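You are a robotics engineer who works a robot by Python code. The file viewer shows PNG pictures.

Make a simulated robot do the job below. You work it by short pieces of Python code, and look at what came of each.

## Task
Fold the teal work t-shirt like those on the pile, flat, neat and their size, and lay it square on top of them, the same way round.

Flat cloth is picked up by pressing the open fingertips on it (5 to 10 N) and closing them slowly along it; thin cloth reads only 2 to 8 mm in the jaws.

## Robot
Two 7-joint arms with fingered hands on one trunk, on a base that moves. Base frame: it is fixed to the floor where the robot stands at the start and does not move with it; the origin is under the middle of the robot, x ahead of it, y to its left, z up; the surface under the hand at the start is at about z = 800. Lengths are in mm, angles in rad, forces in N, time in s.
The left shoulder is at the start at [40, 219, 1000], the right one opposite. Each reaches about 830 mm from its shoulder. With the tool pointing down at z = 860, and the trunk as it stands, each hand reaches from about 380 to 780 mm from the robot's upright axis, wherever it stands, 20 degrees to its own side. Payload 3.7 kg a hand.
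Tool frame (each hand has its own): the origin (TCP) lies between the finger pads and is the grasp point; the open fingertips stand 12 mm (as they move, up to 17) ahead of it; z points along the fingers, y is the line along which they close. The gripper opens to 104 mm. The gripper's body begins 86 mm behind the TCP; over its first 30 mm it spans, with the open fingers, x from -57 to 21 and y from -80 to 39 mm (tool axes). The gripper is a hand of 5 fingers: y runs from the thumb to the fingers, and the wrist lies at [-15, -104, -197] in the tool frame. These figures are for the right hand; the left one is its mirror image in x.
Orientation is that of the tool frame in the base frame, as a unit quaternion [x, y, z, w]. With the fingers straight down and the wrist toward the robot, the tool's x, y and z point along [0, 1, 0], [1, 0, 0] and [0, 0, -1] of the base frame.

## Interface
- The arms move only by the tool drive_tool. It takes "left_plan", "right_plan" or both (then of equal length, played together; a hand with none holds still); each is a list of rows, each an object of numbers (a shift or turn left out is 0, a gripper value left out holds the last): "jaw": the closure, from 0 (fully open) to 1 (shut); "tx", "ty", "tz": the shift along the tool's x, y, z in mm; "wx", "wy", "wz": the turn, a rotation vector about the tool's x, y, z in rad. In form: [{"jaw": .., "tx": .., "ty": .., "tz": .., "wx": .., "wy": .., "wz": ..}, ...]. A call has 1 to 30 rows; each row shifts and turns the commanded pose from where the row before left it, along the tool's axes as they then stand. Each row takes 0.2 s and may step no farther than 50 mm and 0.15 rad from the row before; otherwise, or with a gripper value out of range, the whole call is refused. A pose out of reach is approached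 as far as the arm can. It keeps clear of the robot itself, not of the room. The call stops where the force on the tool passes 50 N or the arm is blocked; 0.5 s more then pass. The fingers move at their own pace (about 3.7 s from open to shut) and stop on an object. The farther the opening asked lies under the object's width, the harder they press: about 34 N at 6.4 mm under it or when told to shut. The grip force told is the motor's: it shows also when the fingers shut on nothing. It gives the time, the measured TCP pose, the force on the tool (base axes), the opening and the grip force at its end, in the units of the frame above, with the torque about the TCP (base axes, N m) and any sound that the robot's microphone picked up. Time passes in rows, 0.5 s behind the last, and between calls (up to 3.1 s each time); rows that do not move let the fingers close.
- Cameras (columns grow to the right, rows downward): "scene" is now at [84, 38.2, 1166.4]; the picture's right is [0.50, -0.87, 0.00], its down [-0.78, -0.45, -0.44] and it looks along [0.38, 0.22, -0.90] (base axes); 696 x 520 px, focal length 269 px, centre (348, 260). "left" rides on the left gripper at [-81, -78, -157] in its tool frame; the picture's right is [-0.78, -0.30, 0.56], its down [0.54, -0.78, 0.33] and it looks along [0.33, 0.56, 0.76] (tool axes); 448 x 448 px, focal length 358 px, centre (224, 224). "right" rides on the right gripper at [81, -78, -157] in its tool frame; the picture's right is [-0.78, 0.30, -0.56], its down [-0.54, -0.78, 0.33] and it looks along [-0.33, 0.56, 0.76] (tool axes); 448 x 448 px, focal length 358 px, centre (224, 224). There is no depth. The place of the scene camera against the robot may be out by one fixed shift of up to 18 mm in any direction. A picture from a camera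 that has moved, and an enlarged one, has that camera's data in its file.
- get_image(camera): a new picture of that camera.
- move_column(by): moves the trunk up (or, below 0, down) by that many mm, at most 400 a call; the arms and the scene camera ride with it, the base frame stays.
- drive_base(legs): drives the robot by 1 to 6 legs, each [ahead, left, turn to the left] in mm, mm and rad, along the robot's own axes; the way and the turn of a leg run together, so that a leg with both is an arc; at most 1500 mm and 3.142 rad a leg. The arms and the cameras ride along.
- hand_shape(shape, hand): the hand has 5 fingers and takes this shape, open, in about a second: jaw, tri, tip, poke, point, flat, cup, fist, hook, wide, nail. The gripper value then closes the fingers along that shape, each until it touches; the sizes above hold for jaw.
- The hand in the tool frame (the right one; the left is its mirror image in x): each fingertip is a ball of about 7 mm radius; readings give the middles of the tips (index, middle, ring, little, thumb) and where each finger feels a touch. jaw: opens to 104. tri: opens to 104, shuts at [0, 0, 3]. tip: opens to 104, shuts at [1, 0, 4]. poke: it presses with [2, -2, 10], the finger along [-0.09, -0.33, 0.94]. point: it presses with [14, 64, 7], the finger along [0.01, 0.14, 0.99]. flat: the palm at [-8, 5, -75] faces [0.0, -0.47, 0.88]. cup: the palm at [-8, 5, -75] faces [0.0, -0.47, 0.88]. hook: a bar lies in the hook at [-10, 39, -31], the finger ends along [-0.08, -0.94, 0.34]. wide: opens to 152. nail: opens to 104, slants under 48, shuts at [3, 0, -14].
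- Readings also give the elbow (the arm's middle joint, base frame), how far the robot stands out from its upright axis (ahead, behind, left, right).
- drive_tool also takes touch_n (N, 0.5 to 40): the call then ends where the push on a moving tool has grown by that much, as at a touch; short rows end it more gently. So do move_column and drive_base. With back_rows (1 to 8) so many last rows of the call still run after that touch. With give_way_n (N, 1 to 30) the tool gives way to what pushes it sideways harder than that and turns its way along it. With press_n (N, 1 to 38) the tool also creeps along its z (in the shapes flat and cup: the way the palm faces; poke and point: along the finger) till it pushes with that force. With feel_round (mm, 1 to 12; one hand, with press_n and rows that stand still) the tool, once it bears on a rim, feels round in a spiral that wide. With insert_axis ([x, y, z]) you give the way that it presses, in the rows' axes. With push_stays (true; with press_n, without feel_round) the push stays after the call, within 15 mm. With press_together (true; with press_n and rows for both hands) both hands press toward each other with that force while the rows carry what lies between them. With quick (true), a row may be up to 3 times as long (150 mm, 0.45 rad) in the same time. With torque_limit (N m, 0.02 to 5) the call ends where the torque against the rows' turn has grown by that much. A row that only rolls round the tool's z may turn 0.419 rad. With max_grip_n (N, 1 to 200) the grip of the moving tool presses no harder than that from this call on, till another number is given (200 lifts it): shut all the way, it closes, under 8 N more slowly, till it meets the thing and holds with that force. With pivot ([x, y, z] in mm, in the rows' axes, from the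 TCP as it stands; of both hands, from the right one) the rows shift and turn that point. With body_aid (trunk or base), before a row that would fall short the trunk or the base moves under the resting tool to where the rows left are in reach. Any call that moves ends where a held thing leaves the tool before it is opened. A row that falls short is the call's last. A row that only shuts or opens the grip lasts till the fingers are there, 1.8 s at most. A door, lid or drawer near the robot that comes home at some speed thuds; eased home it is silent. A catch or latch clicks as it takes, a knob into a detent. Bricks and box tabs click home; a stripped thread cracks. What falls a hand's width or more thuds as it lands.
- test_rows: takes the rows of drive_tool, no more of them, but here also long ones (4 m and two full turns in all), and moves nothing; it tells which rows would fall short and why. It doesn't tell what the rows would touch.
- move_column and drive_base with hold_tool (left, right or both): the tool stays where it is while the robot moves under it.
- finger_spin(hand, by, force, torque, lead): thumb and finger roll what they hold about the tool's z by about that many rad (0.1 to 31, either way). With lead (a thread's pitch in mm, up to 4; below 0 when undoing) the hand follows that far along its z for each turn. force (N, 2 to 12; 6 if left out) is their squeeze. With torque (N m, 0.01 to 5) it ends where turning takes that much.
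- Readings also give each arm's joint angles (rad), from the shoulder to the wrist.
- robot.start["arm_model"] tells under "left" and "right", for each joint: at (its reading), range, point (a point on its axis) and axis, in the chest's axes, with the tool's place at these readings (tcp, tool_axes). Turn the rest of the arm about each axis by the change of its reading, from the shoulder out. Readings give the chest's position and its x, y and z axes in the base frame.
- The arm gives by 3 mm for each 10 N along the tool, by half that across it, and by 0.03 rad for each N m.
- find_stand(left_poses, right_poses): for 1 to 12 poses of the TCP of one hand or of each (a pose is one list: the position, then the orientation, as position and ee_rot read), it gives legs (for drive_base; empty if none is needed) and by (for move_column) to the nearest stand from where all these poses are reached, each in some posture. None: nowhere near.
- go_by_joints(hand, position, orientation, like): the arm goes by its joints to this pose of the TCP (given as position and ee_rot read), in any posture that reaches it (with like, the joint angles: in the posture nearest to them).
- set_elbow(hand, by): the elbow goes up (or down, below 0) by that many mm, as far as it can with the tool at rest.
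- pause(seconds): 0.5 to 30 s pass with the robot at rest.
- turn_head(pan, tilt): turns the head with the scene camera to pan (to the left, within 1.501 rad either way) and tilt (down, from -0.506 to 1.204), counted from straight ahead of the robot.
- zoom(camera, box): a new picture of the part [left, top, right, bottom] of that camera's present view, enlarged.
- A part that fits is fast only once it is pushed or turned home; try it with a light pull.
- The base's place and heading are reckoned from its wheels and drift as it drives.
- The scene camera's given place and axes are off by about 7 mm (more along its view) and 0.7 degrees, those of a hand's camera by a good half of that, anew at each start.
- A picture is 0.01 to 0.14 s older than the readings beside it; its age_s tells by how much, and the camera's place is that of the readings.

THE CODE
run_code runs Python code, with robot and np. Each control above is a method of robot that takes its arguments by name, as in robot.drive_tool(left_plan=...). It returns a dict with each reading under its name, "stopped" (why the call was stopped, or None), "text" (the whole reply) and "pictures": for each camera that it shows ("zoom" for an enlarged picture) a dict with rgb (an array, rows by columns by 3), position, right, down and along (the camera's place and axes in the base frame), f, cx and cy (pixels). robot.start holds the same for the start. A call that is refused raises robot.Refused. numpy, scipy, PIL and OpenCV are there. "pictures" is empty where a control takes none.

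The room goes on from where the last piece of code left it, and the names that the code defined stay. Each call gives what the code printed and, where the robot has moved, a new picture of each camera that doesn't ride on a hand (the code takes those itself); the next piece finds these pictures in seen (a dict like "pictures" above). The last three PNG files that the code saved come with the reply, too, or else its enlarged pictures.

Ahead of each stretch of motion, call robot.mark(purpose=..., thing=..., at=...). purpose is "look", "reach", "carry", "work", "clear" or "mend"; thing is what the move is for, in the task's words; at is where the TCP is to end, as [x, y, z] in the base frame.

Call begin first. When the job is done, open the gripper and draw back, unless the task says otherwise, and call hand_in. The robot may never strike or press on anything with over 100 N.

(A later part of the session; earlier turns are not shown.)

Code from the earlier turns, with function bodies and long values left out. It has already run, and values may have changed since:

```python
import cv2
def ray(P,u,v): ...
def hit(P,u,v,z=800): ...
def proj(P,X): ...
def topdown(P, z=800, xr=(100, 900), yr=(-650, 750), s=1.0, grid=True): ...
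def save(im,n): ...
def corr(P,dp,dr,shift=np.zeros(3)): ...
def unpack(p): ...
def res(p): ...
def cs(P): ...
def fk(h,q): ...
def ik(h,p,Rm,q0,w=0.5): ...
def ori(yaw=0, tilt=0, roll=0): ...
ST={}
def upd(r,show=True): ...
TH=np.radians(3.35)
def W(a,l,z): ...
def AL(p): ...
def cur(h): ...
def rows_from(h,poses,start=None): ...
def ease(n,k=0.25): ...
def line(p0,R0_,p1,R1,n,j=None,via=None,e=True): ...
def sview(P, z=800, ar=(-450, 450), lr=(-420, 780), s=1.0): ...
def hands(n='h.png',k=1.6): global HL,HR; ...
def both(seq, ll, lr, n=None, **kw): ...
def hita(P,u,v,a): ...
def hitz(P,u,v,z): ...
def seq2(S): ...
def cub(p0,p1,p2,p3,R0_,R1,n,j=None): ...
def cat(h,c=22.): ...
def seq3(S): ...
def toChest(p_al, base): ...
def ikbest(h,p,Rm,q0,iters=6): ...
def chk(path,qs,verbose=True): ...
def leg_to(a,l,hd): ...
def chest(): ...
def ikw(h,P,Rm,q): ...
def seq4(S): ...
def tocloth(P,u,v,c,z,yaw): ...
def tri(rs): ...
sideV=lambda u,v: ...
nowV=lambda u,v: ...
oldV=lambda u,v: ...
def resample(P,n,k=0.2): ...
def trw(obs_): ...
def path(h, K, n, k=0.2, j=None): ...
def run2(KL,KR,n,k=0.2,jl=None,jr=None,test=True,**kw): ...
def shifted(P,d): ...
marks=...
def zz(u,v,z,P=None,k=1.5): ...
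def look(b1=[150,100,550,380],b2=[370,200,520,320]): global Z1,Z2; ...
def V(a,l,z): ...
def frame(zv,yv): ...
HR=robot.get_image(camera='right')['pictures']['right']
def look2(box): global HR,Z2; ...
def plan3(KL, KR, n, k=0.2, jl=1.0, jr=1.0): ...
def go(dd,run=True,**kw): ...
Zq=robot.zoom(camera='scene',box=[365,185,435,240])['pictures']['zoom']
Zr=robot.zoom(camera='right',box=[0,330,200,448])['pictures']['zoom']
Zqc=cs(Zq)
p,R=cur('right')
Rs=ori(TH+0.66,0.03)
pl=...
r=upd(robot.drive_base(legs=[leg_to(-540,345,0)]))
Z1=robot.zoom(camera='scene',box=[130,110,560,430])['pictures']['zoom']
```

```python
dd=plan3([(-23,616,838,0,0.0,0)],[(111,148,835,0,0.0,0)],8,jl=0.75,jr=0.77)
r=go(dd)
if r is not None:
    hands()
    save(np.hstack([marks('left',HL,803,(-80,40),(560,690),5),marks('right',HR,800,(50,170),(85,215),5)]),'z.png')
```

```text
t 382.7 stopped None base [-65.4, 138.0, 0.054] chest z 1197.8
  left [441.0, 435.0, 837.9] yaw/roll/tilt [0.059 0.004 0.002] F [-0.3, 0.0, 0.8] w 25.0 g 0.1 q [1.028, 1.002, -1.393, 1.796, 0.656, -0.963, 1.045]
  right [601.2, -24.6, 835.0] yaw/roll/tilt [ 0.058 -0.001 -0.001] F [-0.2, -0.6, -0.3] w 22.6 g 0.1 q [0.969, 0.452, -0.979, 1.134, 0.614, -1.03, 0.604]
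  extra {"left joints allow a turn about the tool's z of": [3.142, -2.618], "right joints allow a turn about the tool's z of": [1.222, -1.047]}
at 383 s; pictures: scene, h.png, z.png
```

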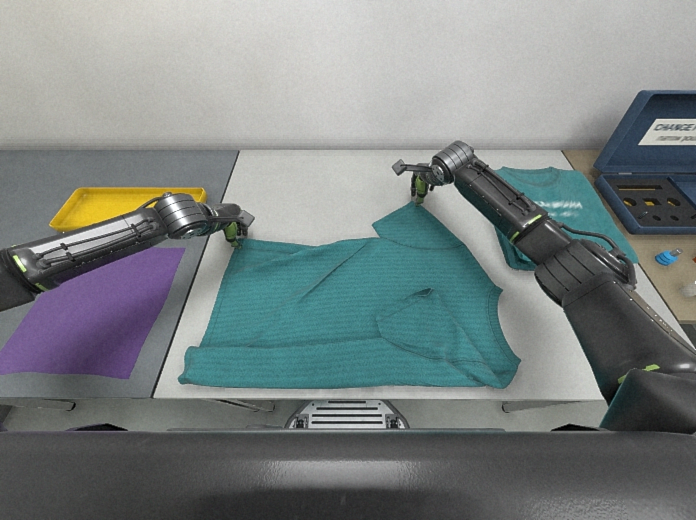

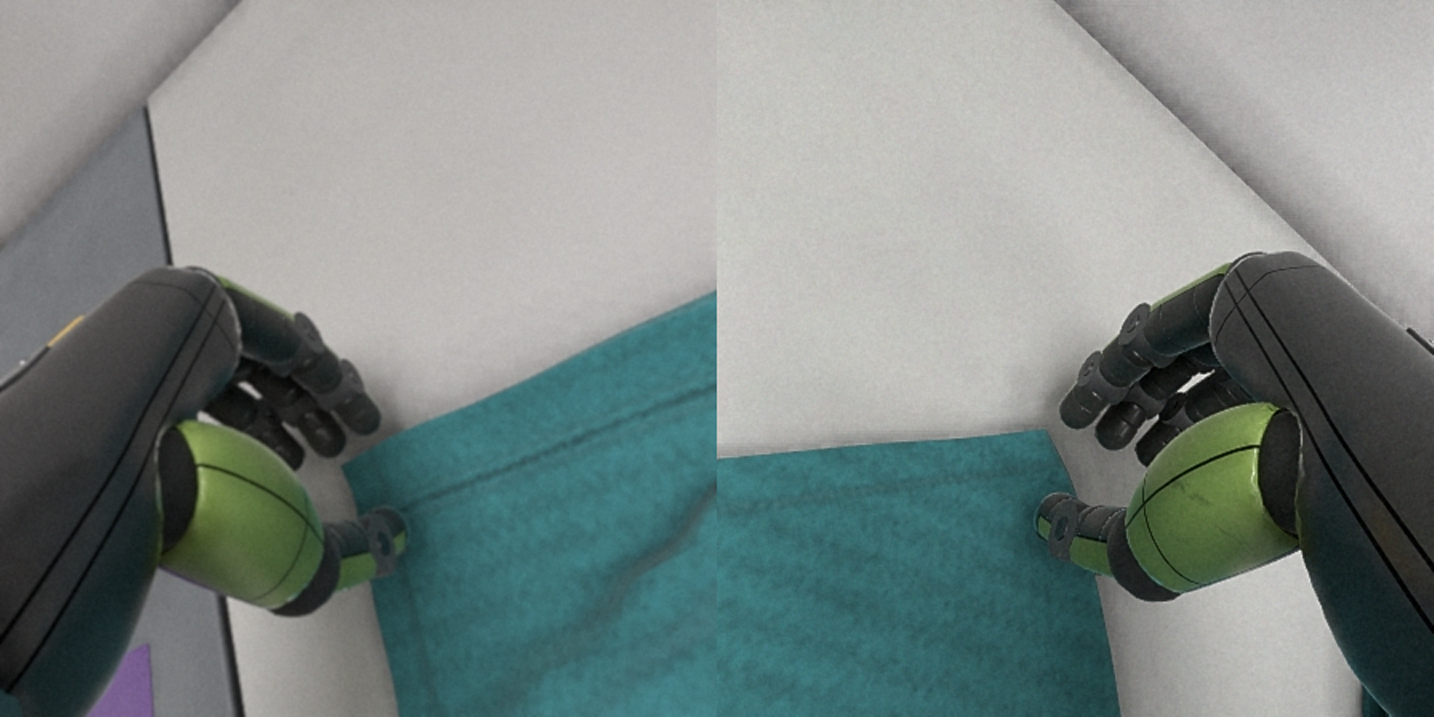

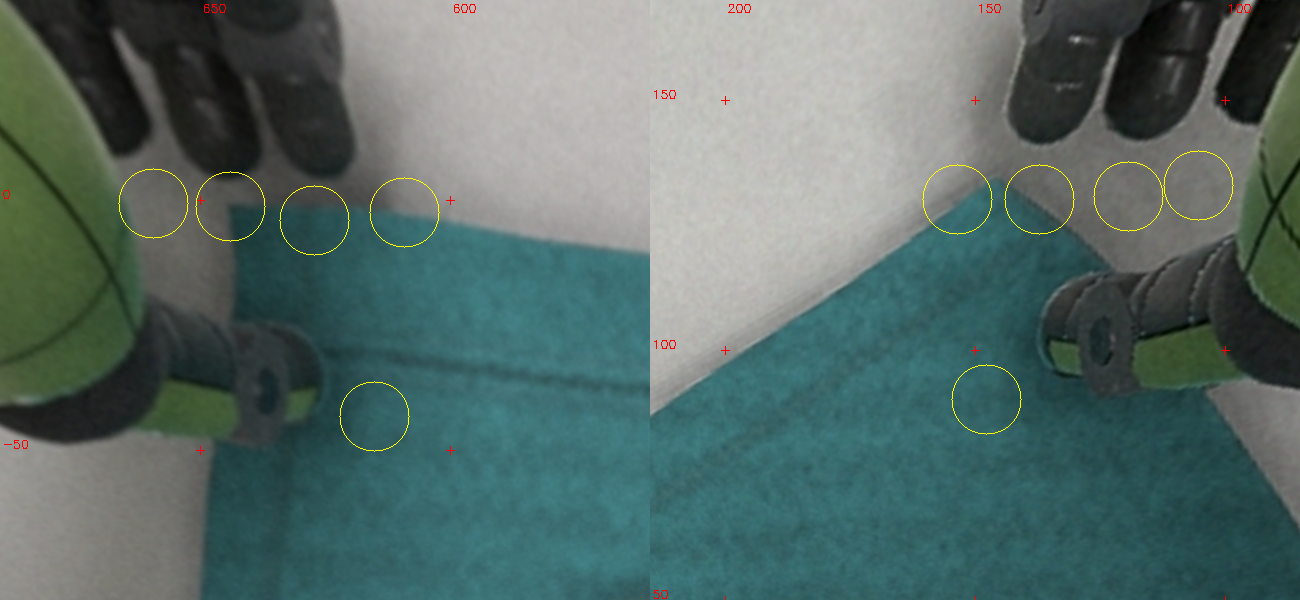

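```python
R0_=ori(TH,0.0)
def down2(PL,PR,jl,jr,RL_=None,RR_=None,zl=815.5,zr=811.5,n=3):
    pL,RL=cur('left'); pR,RR=cur('right'); RL_=RL if RL_ is None else RL_; RR_=RR if RR_ is None else RR_
    Lp=line(pL,RL,W(*PL,zl+8),RL_,n,jl)+[(W(*PL,zl+8-2*i),RL_,jl) for i in range(1,8)]
    Rp=line(pR,RR,W(*PR,zr+8),RR_,n,jr)+[(W(*PR,zr+8-2*i),RR_,jr) for i in range(1,8)]
    return upd(robot.drive_tool(left_plan=rows_from('left',Lp),right_plan=rows_from('right',Rp),touch_n=2.5))
r=down2((-28,621),(101,148),0.75,0.77,R0_,R0_)
rl=[dict(jaw=0.75)]*4+[dict(jaw=float(j)) for j in (0.79,0.83,0.87,0.91,0.95,1.0)]+[dict(jaw=1.0)]*3
rr=[dict(jaw=0.77)]*4+[dict(jaw=float(j)) for j in (0.80,0.84,0.88,0.92,0.96,1.0)]+[dict(jaw=1.0)]*3
r=upd(robot.drive_tool(left_plan=rl,right_plan=rr,press_n=6))
hands()
```

```text
t 385.1 stopped stopped in row 9 (left hand): the force on the tool changed by as much as was asked; the commanded pose now lies on the row's line, as far along as the tool got base [-65.4, 138.0, 0.054] chest z 1197.8
  left [435.7, 439.6, 815.9] yaw/roll/tilt [ 0.059 -0.006 -0.   ] F [-0.6, -0.1, 1.9] w 25.9 g 0.1 q [0.977, 1.004, -1.396, 1.768, 0.618, -0.908, 1.059]
  right [592.7, -24.7, 810.7] yaw/roll/tilt [ 0.059 -0.001 -0.001] F [0.0, -0.4, 0.2] w 22.7 g 0.0 q [0.922, 0.452, -0.984, 1.134, 0.583, -0.99, 0.623]
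  extra {"left joints allow a turn about the tool's z of": [0.524, -2.618], "right joints allow a turn about the tool's z of": [1.222, -1.047], 'stopped in row 9 (left hand)': "the force on the tool changed by as much as was asked; the commanded pose now lies on the row's line, as far along as the tool got"}
t 388.6 stopped stopped in row 12 (right hand): the held thing left the tool; the commanded pose is now the measured one base [-65.4, 138.0, 0.054] chest z 1197.8
  left [435.6, 439.0, 815.2] yaw/roll/tilt [ 0.058 -0.009  0.005] F [-0.5, -0.3, 2.9] w 4.5 g 34.0 q [0.97, 1.002, -1.393, 1.765, 0.614, -0.899, 1.061]
  right [593.0, -23.5, 809.6] yaw/roll/tilt [0.061 0.001 0.007] F [-0.5, -0.3, 4.4] w 0.0 g 0.1 q [0.918, 0.447, -0.981, 1.126, 0.578, -0.977, 0.623]
  extra {'left_mean force': [-0.44, 0.07, 5.22], 'right_mean force': [0.4, -0.35, 4.86], "left joints allow a turn about the tool's z of": [0.524, -2.618], "right joints allow a turn about the tool's z of": [1.222, -1.047], 'stopped in row 12 (right hand)': 'the held thing left the tool; the commanded pose is now the measured one'}
at 389 s; pictures: scene, h.png
```

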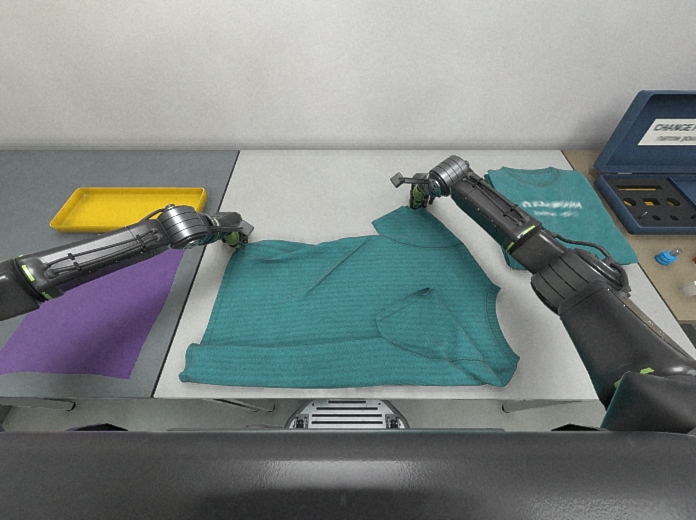

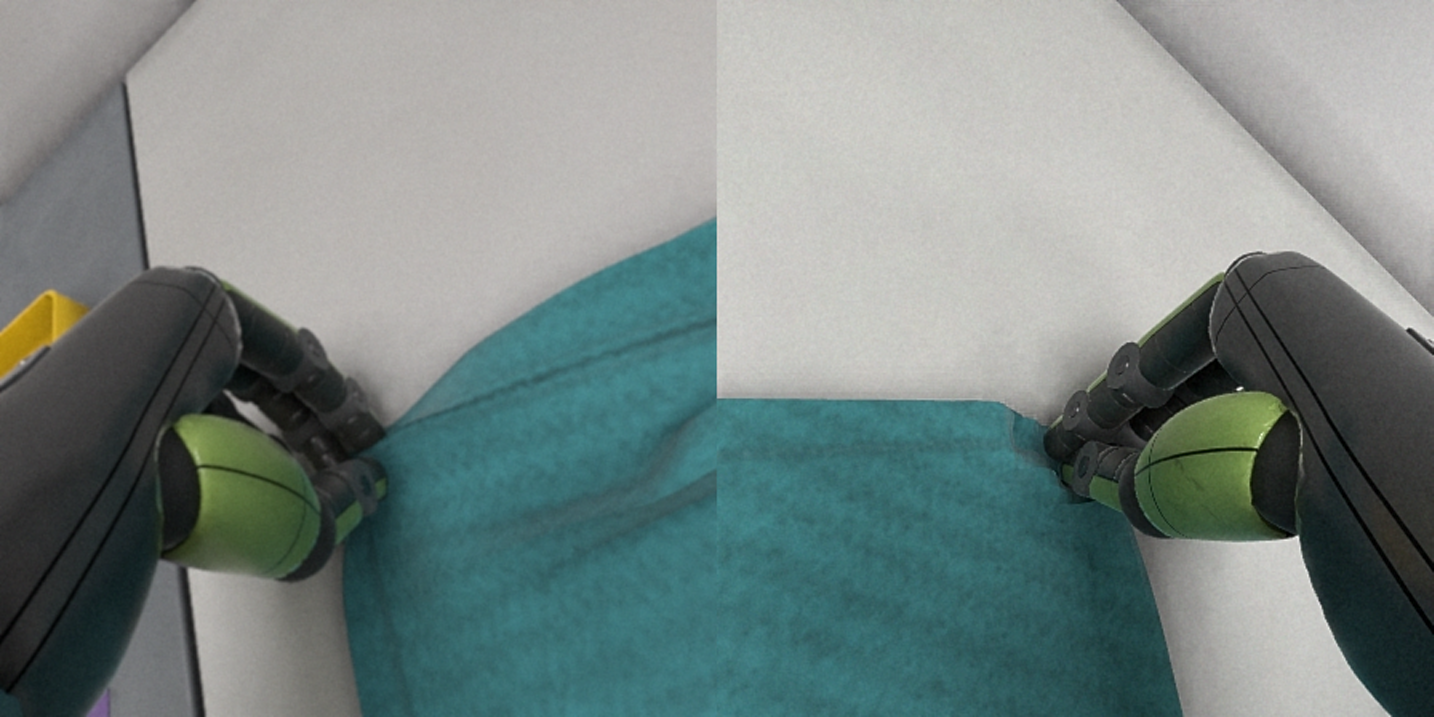

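```python
robot.mark(purpose='mend',thing='sleeve tip of side B of the teal t-shirt',at=[float(x) for x in W(85,150,811)])
p,R=cur('right')
pl=[(p+V(-1.5*i,0.2*i,dz),R0_,j) for i,(dz,j) in enumerate([(5,0.95),(11,0.88),(17,0.8),(21,0.73),(23,0.66),(24,0.63),(24,0.63)],1)]
r=upd(robot.drive_tool(right_plan=rows_from('right',pl)))
hands(); save(marks('right',HR,800,(30,170),(85,235),5),'z.png')
```

```text
t 391.0 stopped None base [-65.4, 138.0, 0.054] chest z 1197.8
  left [435.8, 439.2, 815.3] yaw/roll/tilt [ 0.058 -0.009  0.005] F [-0.5, 0.4, 3.2] w 3.8 g 33.7 q [0.972, 1.004, -1.393, 1.766, 0.613, -0.901, 1.061]
  right [583.4, -23.5, 831.1] yaw/roll/tilt [ 0.059  0.    -0.003] F [0.0, -0.3, -0.4] w 38.6 g 0.0 q [0.923, 0.485, -0.967, 1.229, 0.588, -1.061, 0.644]
  extra {"right joints allow a turn about the tool's z of": [1.396, -1.222]}
at 391 s; pictures: scene, h.png, z.png
```

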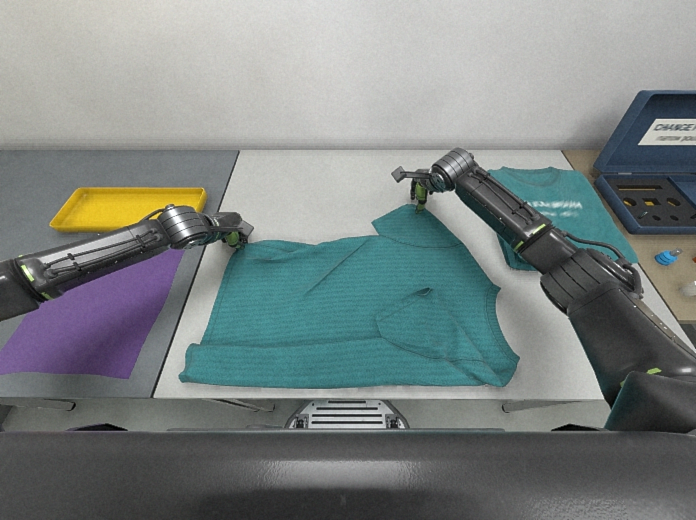

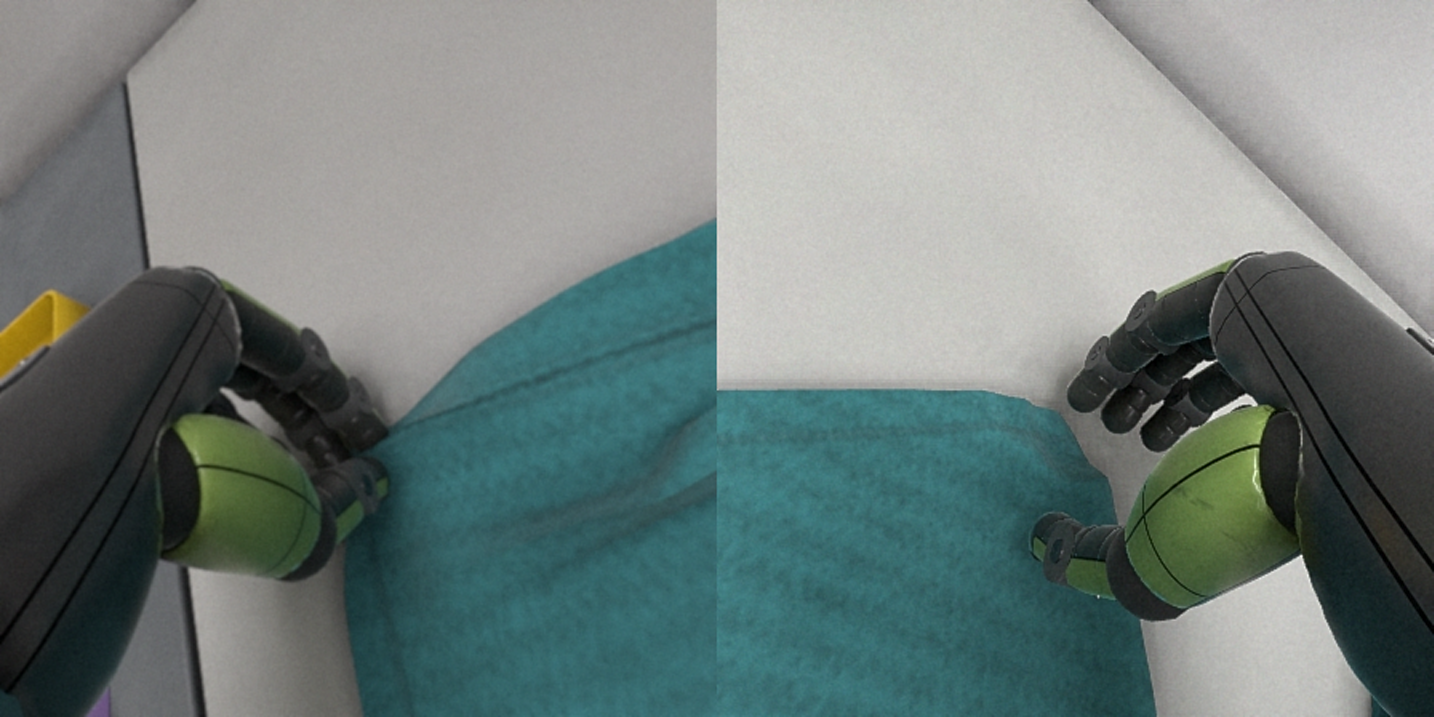

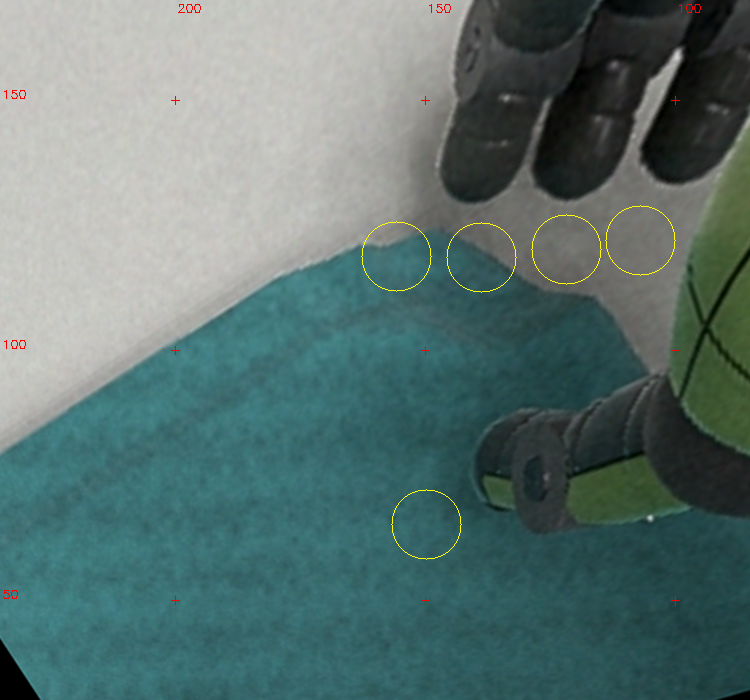

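```python
p,R=cur('right')
pl=line(p,R,W(82,151,819),R0_,3,0.63)+[(W(82,151,819-2*i),R0_,0.63) for i in range(1,7)]
r=upd(robot.drive_tool(right_plan=rows_from('right',pl),touch_n=2.5))
rr=[dict(jaw=0.63)]*3+[dict(jaw=float(j)) for j in np.linspace(0.68,1.0,8)]+[dict(jaw=1.0)]*3
r=upd(robot.drive_tool(right_plan=rr,press_n=6))
hands()
```

```text
t 393.6 stopped stopped in row 9 (right hand): the force on the tool changed by as much as was asked; the commanded pose now lies on the row's line, as far along as the tool got base [-65.4, 138.0, 0.054] chest z 1197.8
  left [435.4, 438.9, 815.5] yaw/roll/tilt [ 0.058 -0.009  0.005] F [-0.3, 0.4, 2.1] w 3.8 g 34.0 q [0.972, 1.004, -1.393, 1.768, 0.613, -0.902, 1.061]
  right [572.5, -22.9, 810.0] yaw/roll/tilt [ 0.061  0.    -0.003] F [-0.2, -0.1, 1.4] w 37.8 g 0.1 q [0.876, 0.492, -0.972, 1.246, 0.553, -1.031, 0.668]
  extra {"right joints allow a turn about the tool's z of": [1.396, -1.222], 'stopped in row 9 (right hand)': "the force on the tool changed by as much as was asked; the commanded pose now lies on the row's line, as far along as the tool got"}
t 397.1 stopped stopped in row 8 (right hand): the held thing left the tool; the commanded pose is now the measured one base [-65.4, 138.0, 0.054] chest z 1197.8
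  left [435.7, 439.4, 815.6] yaw/roll/tilt [ 0.058 -0.009  0.005] F [-0.7, -0.4, 1.7] w 3.8 g 34.0 q [0.972, 1.002, -1.391, 1.763, 0.616, -0.901, 1.058]
  right [572.6, -22.8, 809.6] yaw/roll/tilt [ 0.061  0.    -0.003] F [-0.8, 0.1, 5.0] w 11.5 g 0.1 q [0.873, 0.49, -0.97, 1.244, 0.552, -1.028, 0.668]
  extra {'left_mean force': [-0.66, -0.16, 1.81], 'right_mean force': [0.11, -0.15, 4.92], "right joints allow a turn about the tool's z of": [1.396, -1.222], 'stopped in row 8 (right hand)': 'the held thing left the tool; the commanded pose is now the measured one'}
at 397 s; pictures: scene, h.png
```

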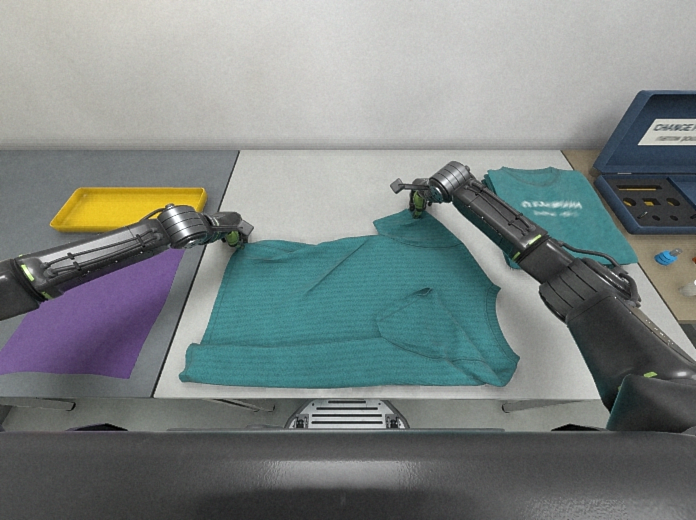

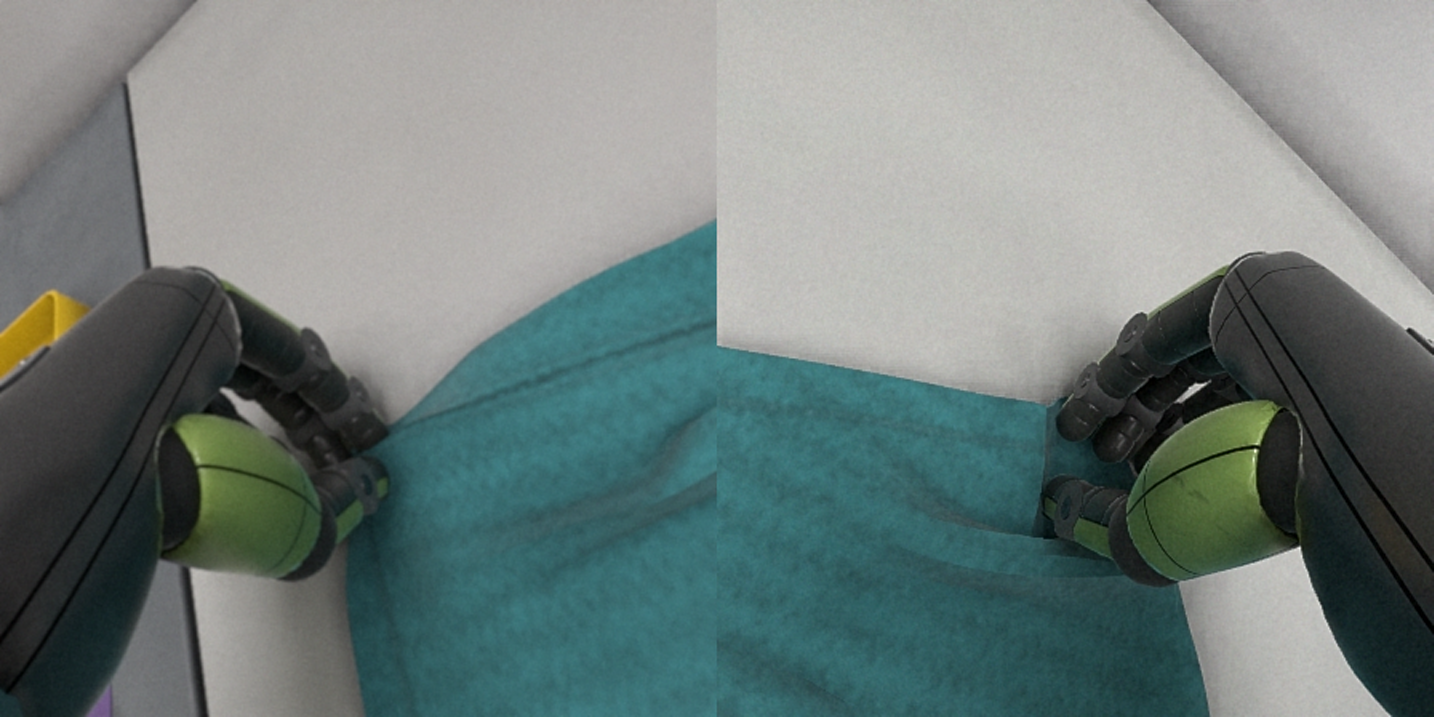

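```python
look([120,90,600,400],[330,150,520,300])
save(sview(cs(Z1),z=805,ar=(-420,250),lr=(-120,760),s=1.3),'z.png')
```

```text
at 397 s; pictures: h.png, z2.png, z.png
```

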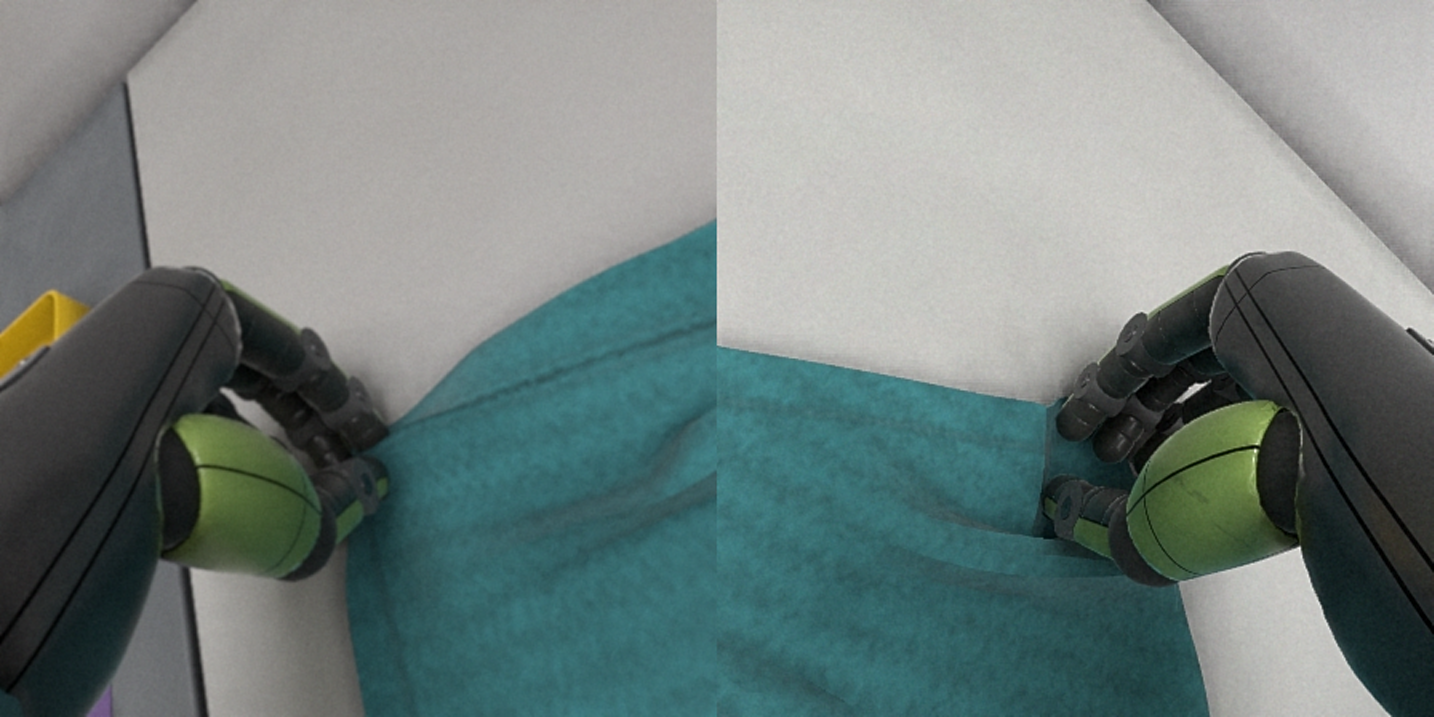

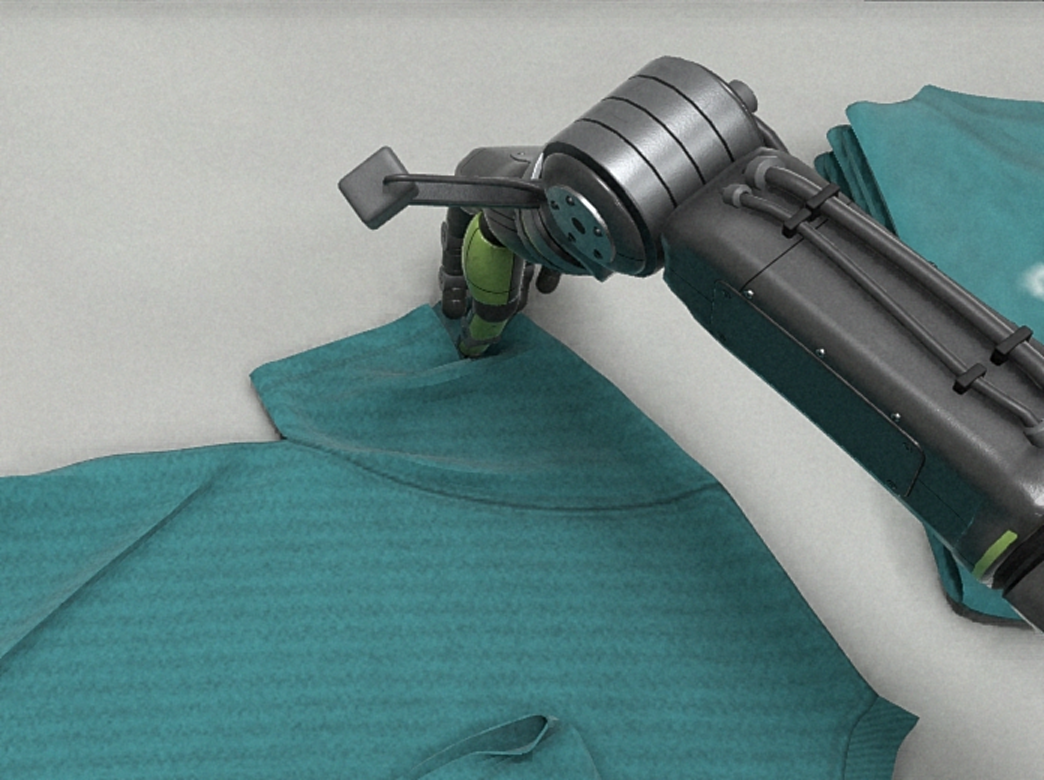

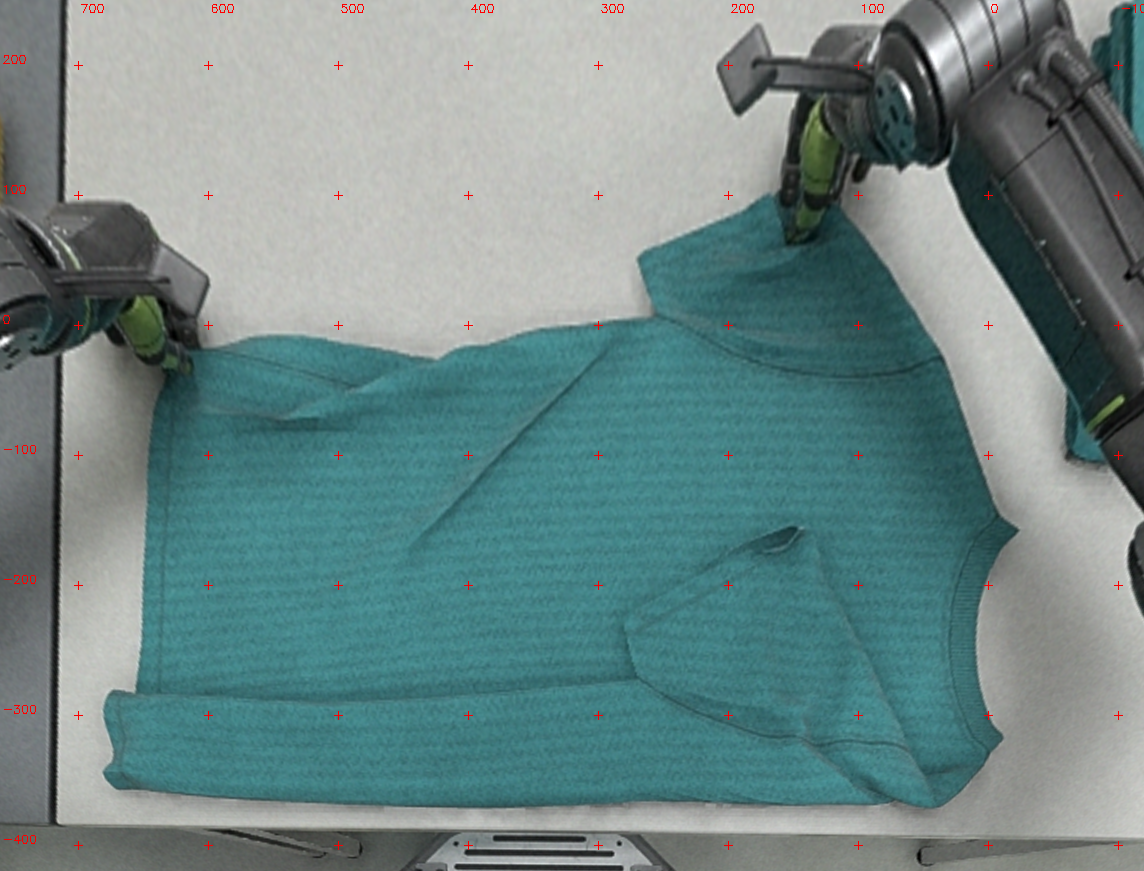

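```python
Zr=robot.zoom(camera='right',box=[150,210,310,370])['pictures']['zoom']
save(cv2.resize(np.clip(Zr['rgb'].astype(float)*1.6,0,255).astype(np.uint8),None,fx=2,fy=2,interpolation=cv2.INTER_CUBIC),'z.png')
Zs=robot.zoom(camera='scene',box=[390,185,450,235])['pictures']['zoom']
save(cv2.resize(np.clip(Zs['rgb'].astype(float)*1.4,0,255).astype(np.uint8),None,fx=1.5,fy=1.5,interpolation=cv2.INTER_CUBIC),'z2.png')
```

```text
at 397 s; pictures: z.png, z2.png
```

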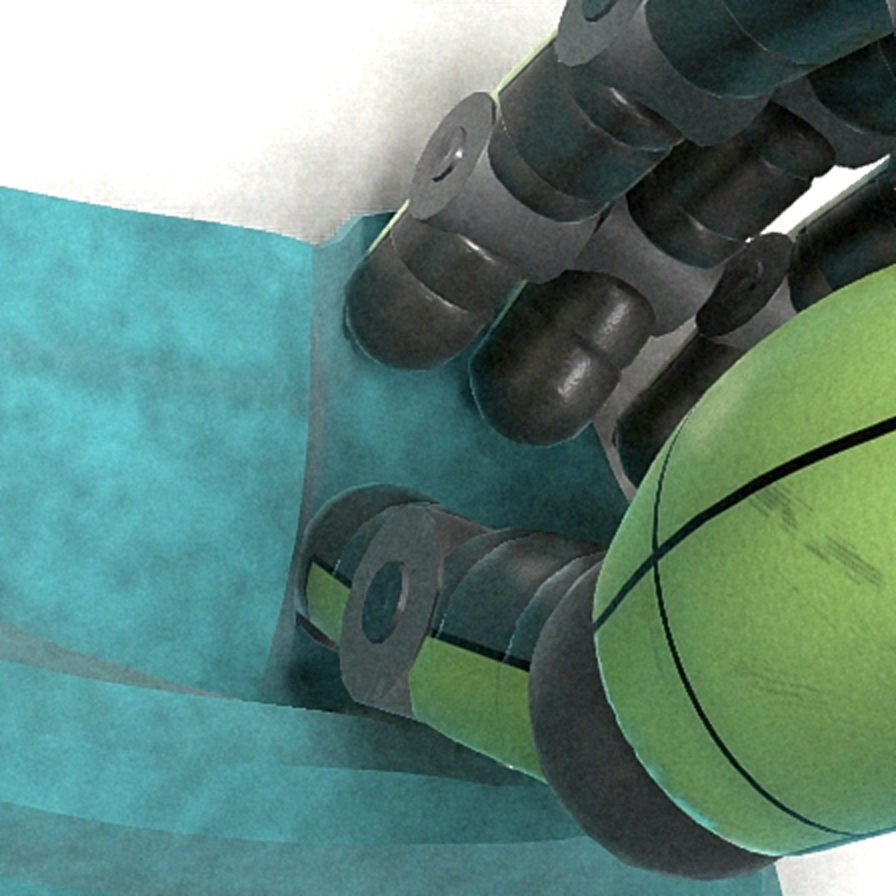

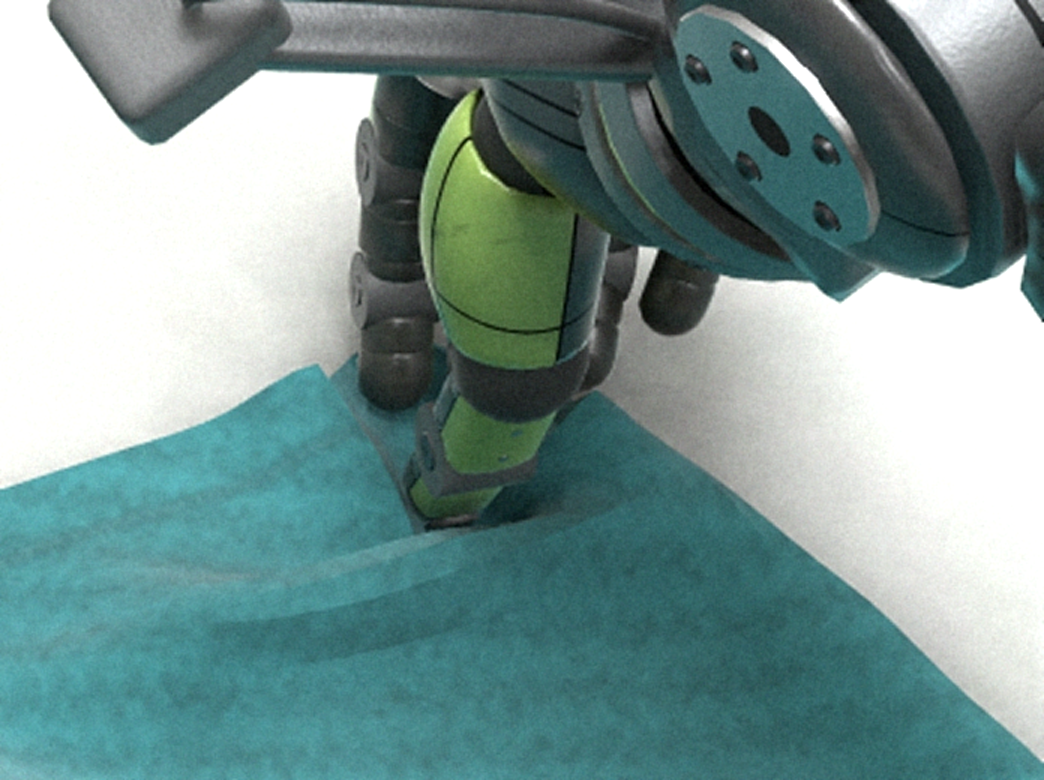

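```python
robot.mark(purpose='mend',thing='sleeve tip of the teal t-shirt',at=list(W(60,150,811)))
p,R=cur('right'); R1=ori(TH,0.03,0)
seq=[(W(82,151,817),R,0.85),(W(80,151,828),R,0.78),(W(73,151,833),R,0.70),(W(65,150,833),R1,0.62),(W(60,150,830),R1,0.56),(W(60,150,826),R1,0.55),(W(60,150,823),R1,0.55)]
r=upd(robot.drive_tool(right_plan=rows_from('right',seq)))
print(r['stopped'],r['right_grip_width'],r['right_fingertips'],r['right_wrist_force'])
look([120,90,600,400],[380,180,460,245])
```

```text
t 399.0 stopped None base [-65.4, 138.0, 0.054] chest z 1197.8
  left [435.8, 439.1, 815.6] yaw/roll/tilt [ 0.058 -0.009  0.003] F [-0.8, -0.1, 1.7] w 3.8 g 34.4 q [0.972, 1.004, -1.391, 1.765, 0.616, -0.901, 1.059]
  right [551.0, -24.9, 820.5] yaw/roll/tilt [ 0.061 -0.002  0.027] F [0.2, 0.1, -0.1] w 46.6 g 0.1 q [0.822, 0.559, -0.955, 1.414, 0.501, -1.077, 0.74]
  extra {"right joints allow a turn about the tool's z of": [1.745, -1.571]}
None 46.6 [[5.9, 30.1, 4.4], [-11.3, 31.0, 4.4], [-27.6, 30.5, 0.4], [-42.7, 31.7, -11.7], [-0.5, -30.6, 4.2]] [0.2, 0.1, -0.1]
at 399 s; pictures: scene, h.png, z.png, z2.png
```

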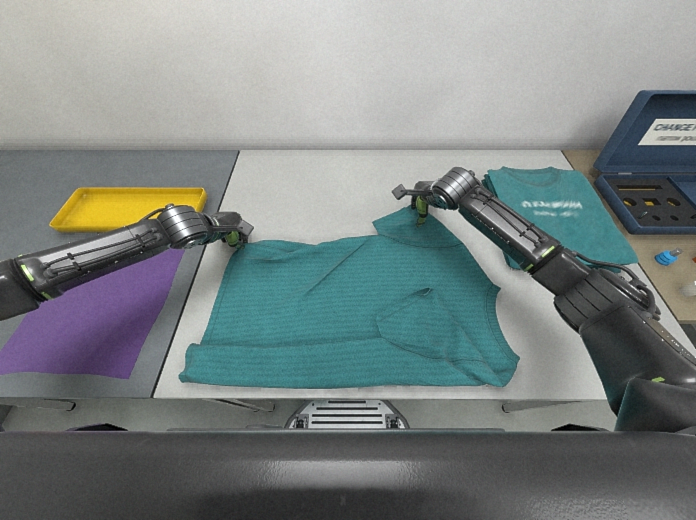

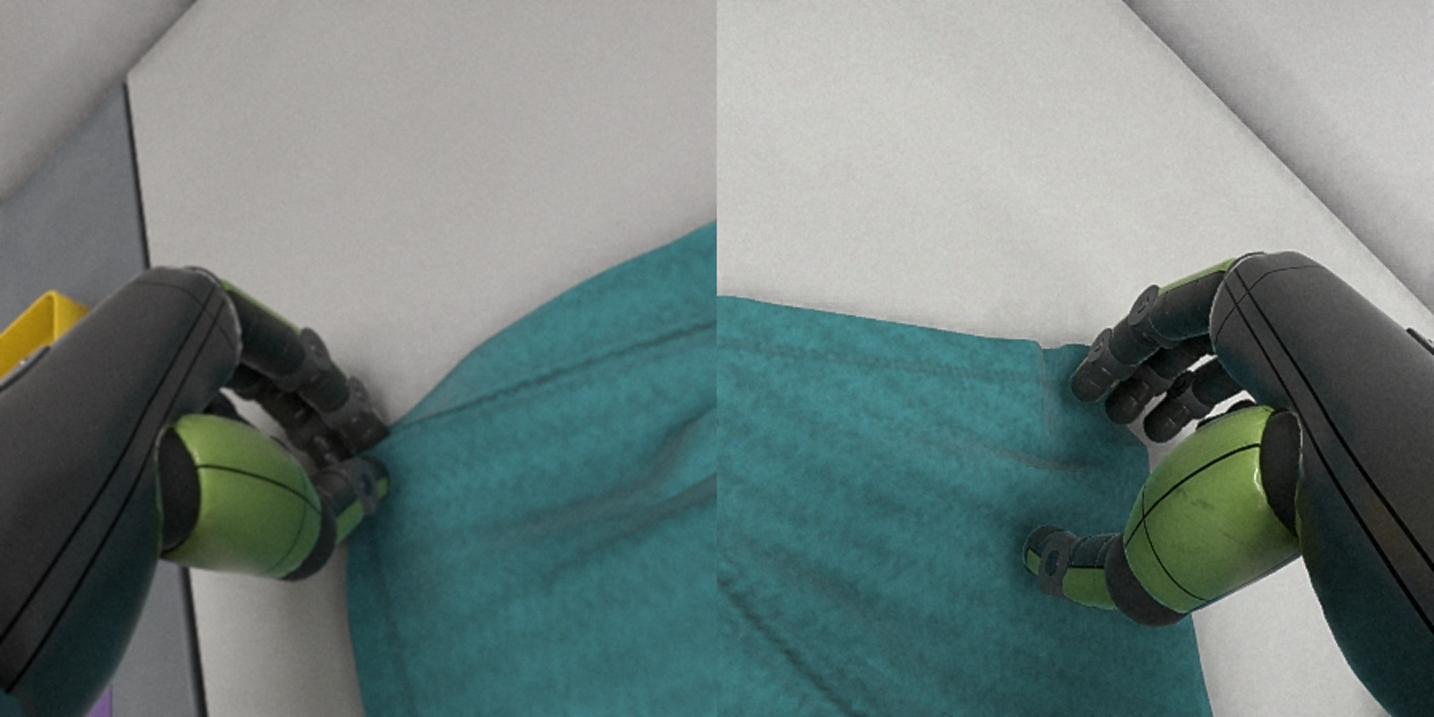

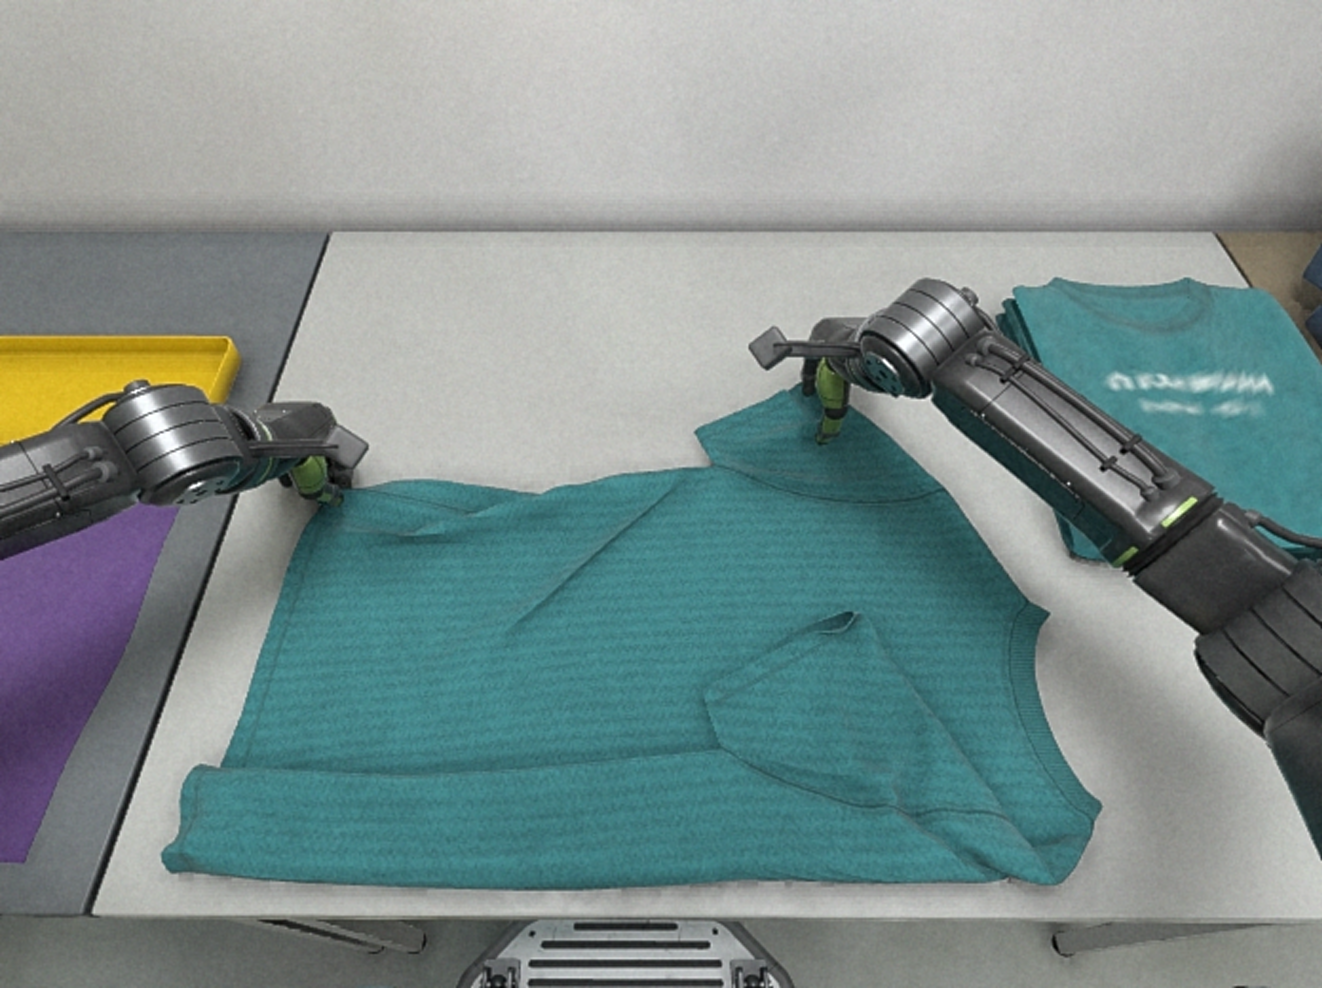

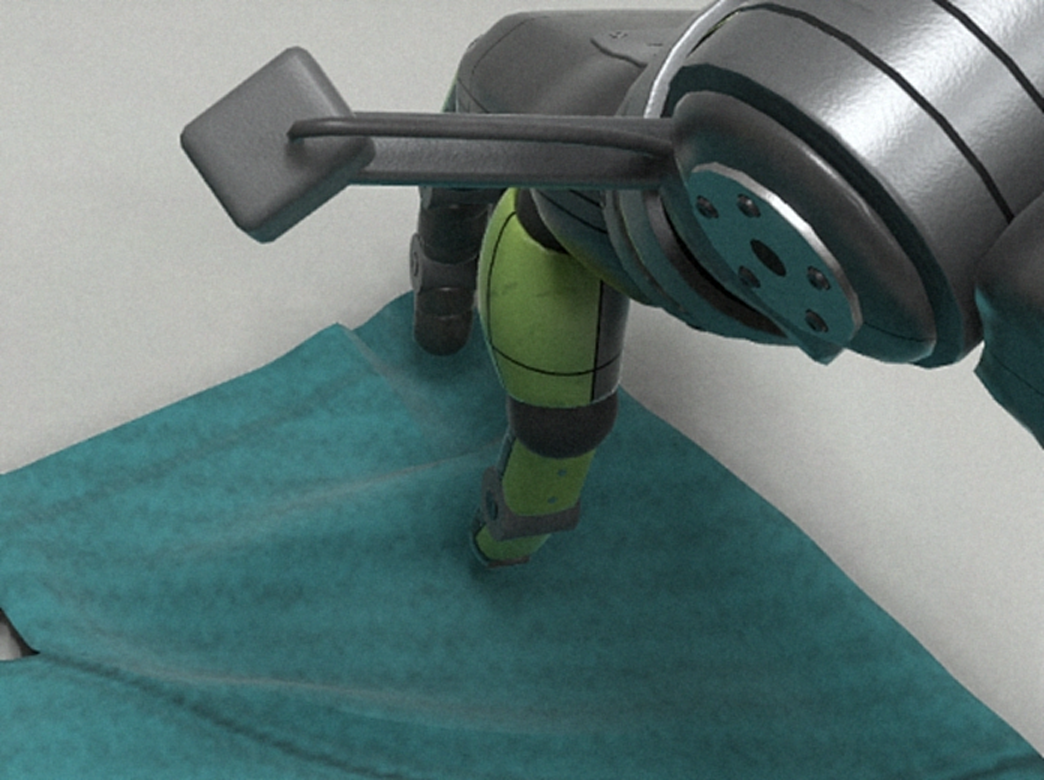

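```python
p,R=cur('right')
seq=[(W(59,152.5,818),R,0.55)]+[(W(58,154,816-2*i),R,0.55) for i in range(0,6)]
r=upd(robot.drive_tool(right_plan=rows_from('right',seq),touch_n=2.5))
pl=[dict(jaw=0.55)]*4+[dict(jaw=float(j)) for j in np.linspace(0.59,1.0,11)]+[dict(jaw=1.0)]*3
r=upd(robot.drive_tool(right_plan=pl,press_n=6))
print(r['right_fingertips'])
look([120,90,600,400],[380,180,460,245])
```

```text
t 400.9 stopped stopped in row 7 (right hand): the force on the tool changed by as much as was asked; the commanded pose now lies on the row's line, as far along as the tool got base [-65.4, 138.0, 0.054] chest z 1197.8
  left [435.8, 439.2, 815.6] yaw/roll/tilt [ 0.058 -0.009  0.003] F [-0.7, 0.0, 1.8] w 3.8 g 33.9 q [0.974, 1.004, -1.391, 1.765, 0.616, -0.901, 1.059]
  right [548.4, -21.0, 810.7] yaw/roll/tilt [ 0.061 -0.002  0.027] F [0.4, -0.1, 0.7] w 46.9 g 0.0 q [0.806, 0.546, -0.958, 1.401, 0.483, -1.063, 0.749]
  extra {"right joints allow a turn about the tool's z of": [1.745, -1.571], 'stopped in row 7 (right hand)': "the force on the tool changed by as much as was asked; the commanded pose now lies on the row's line, as far along as the tool got"}
t 407.4 stopped None base [-65.4, 138.0, 0.054] chest z 1197.7
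  left [435.6, 439.4, 815.7] yaw/roll/tilt [ 0.058 -0.009  0.005] F [-0.5, 0.1, 1.7] w 3.8 g 34.2 q [0.974, 1.002, -1.393, 1.763, 0.616, -0.901, 1.058]
  right [549.5, -20.6, 808.6] yaw/roll/tilt [0.061 0.    0.035] F [0.7, 0.7, 6.1] w 4.6 g 34.6 q [0.799, 0.543, -0.955, 1.395, 0.473, -1.047, 0.75]
  extra {'left_mean force': [-0.55, 0.01, 1.71], 'right_mean force': [0.33, -0.05, 5.58], "right joints allow a turn about the tool's z of": [1.745, -1.571]}
[[6.8, 11.0, 3.6], [-12.4, 8.9, 2.0], [-27.8, 6.1, -0.3], [-42.6, 8.5, -12.2], [-0.2, 1.8, -1.6]]
at 407 s; pictures: scene, h.png, z.png, z2.png
```

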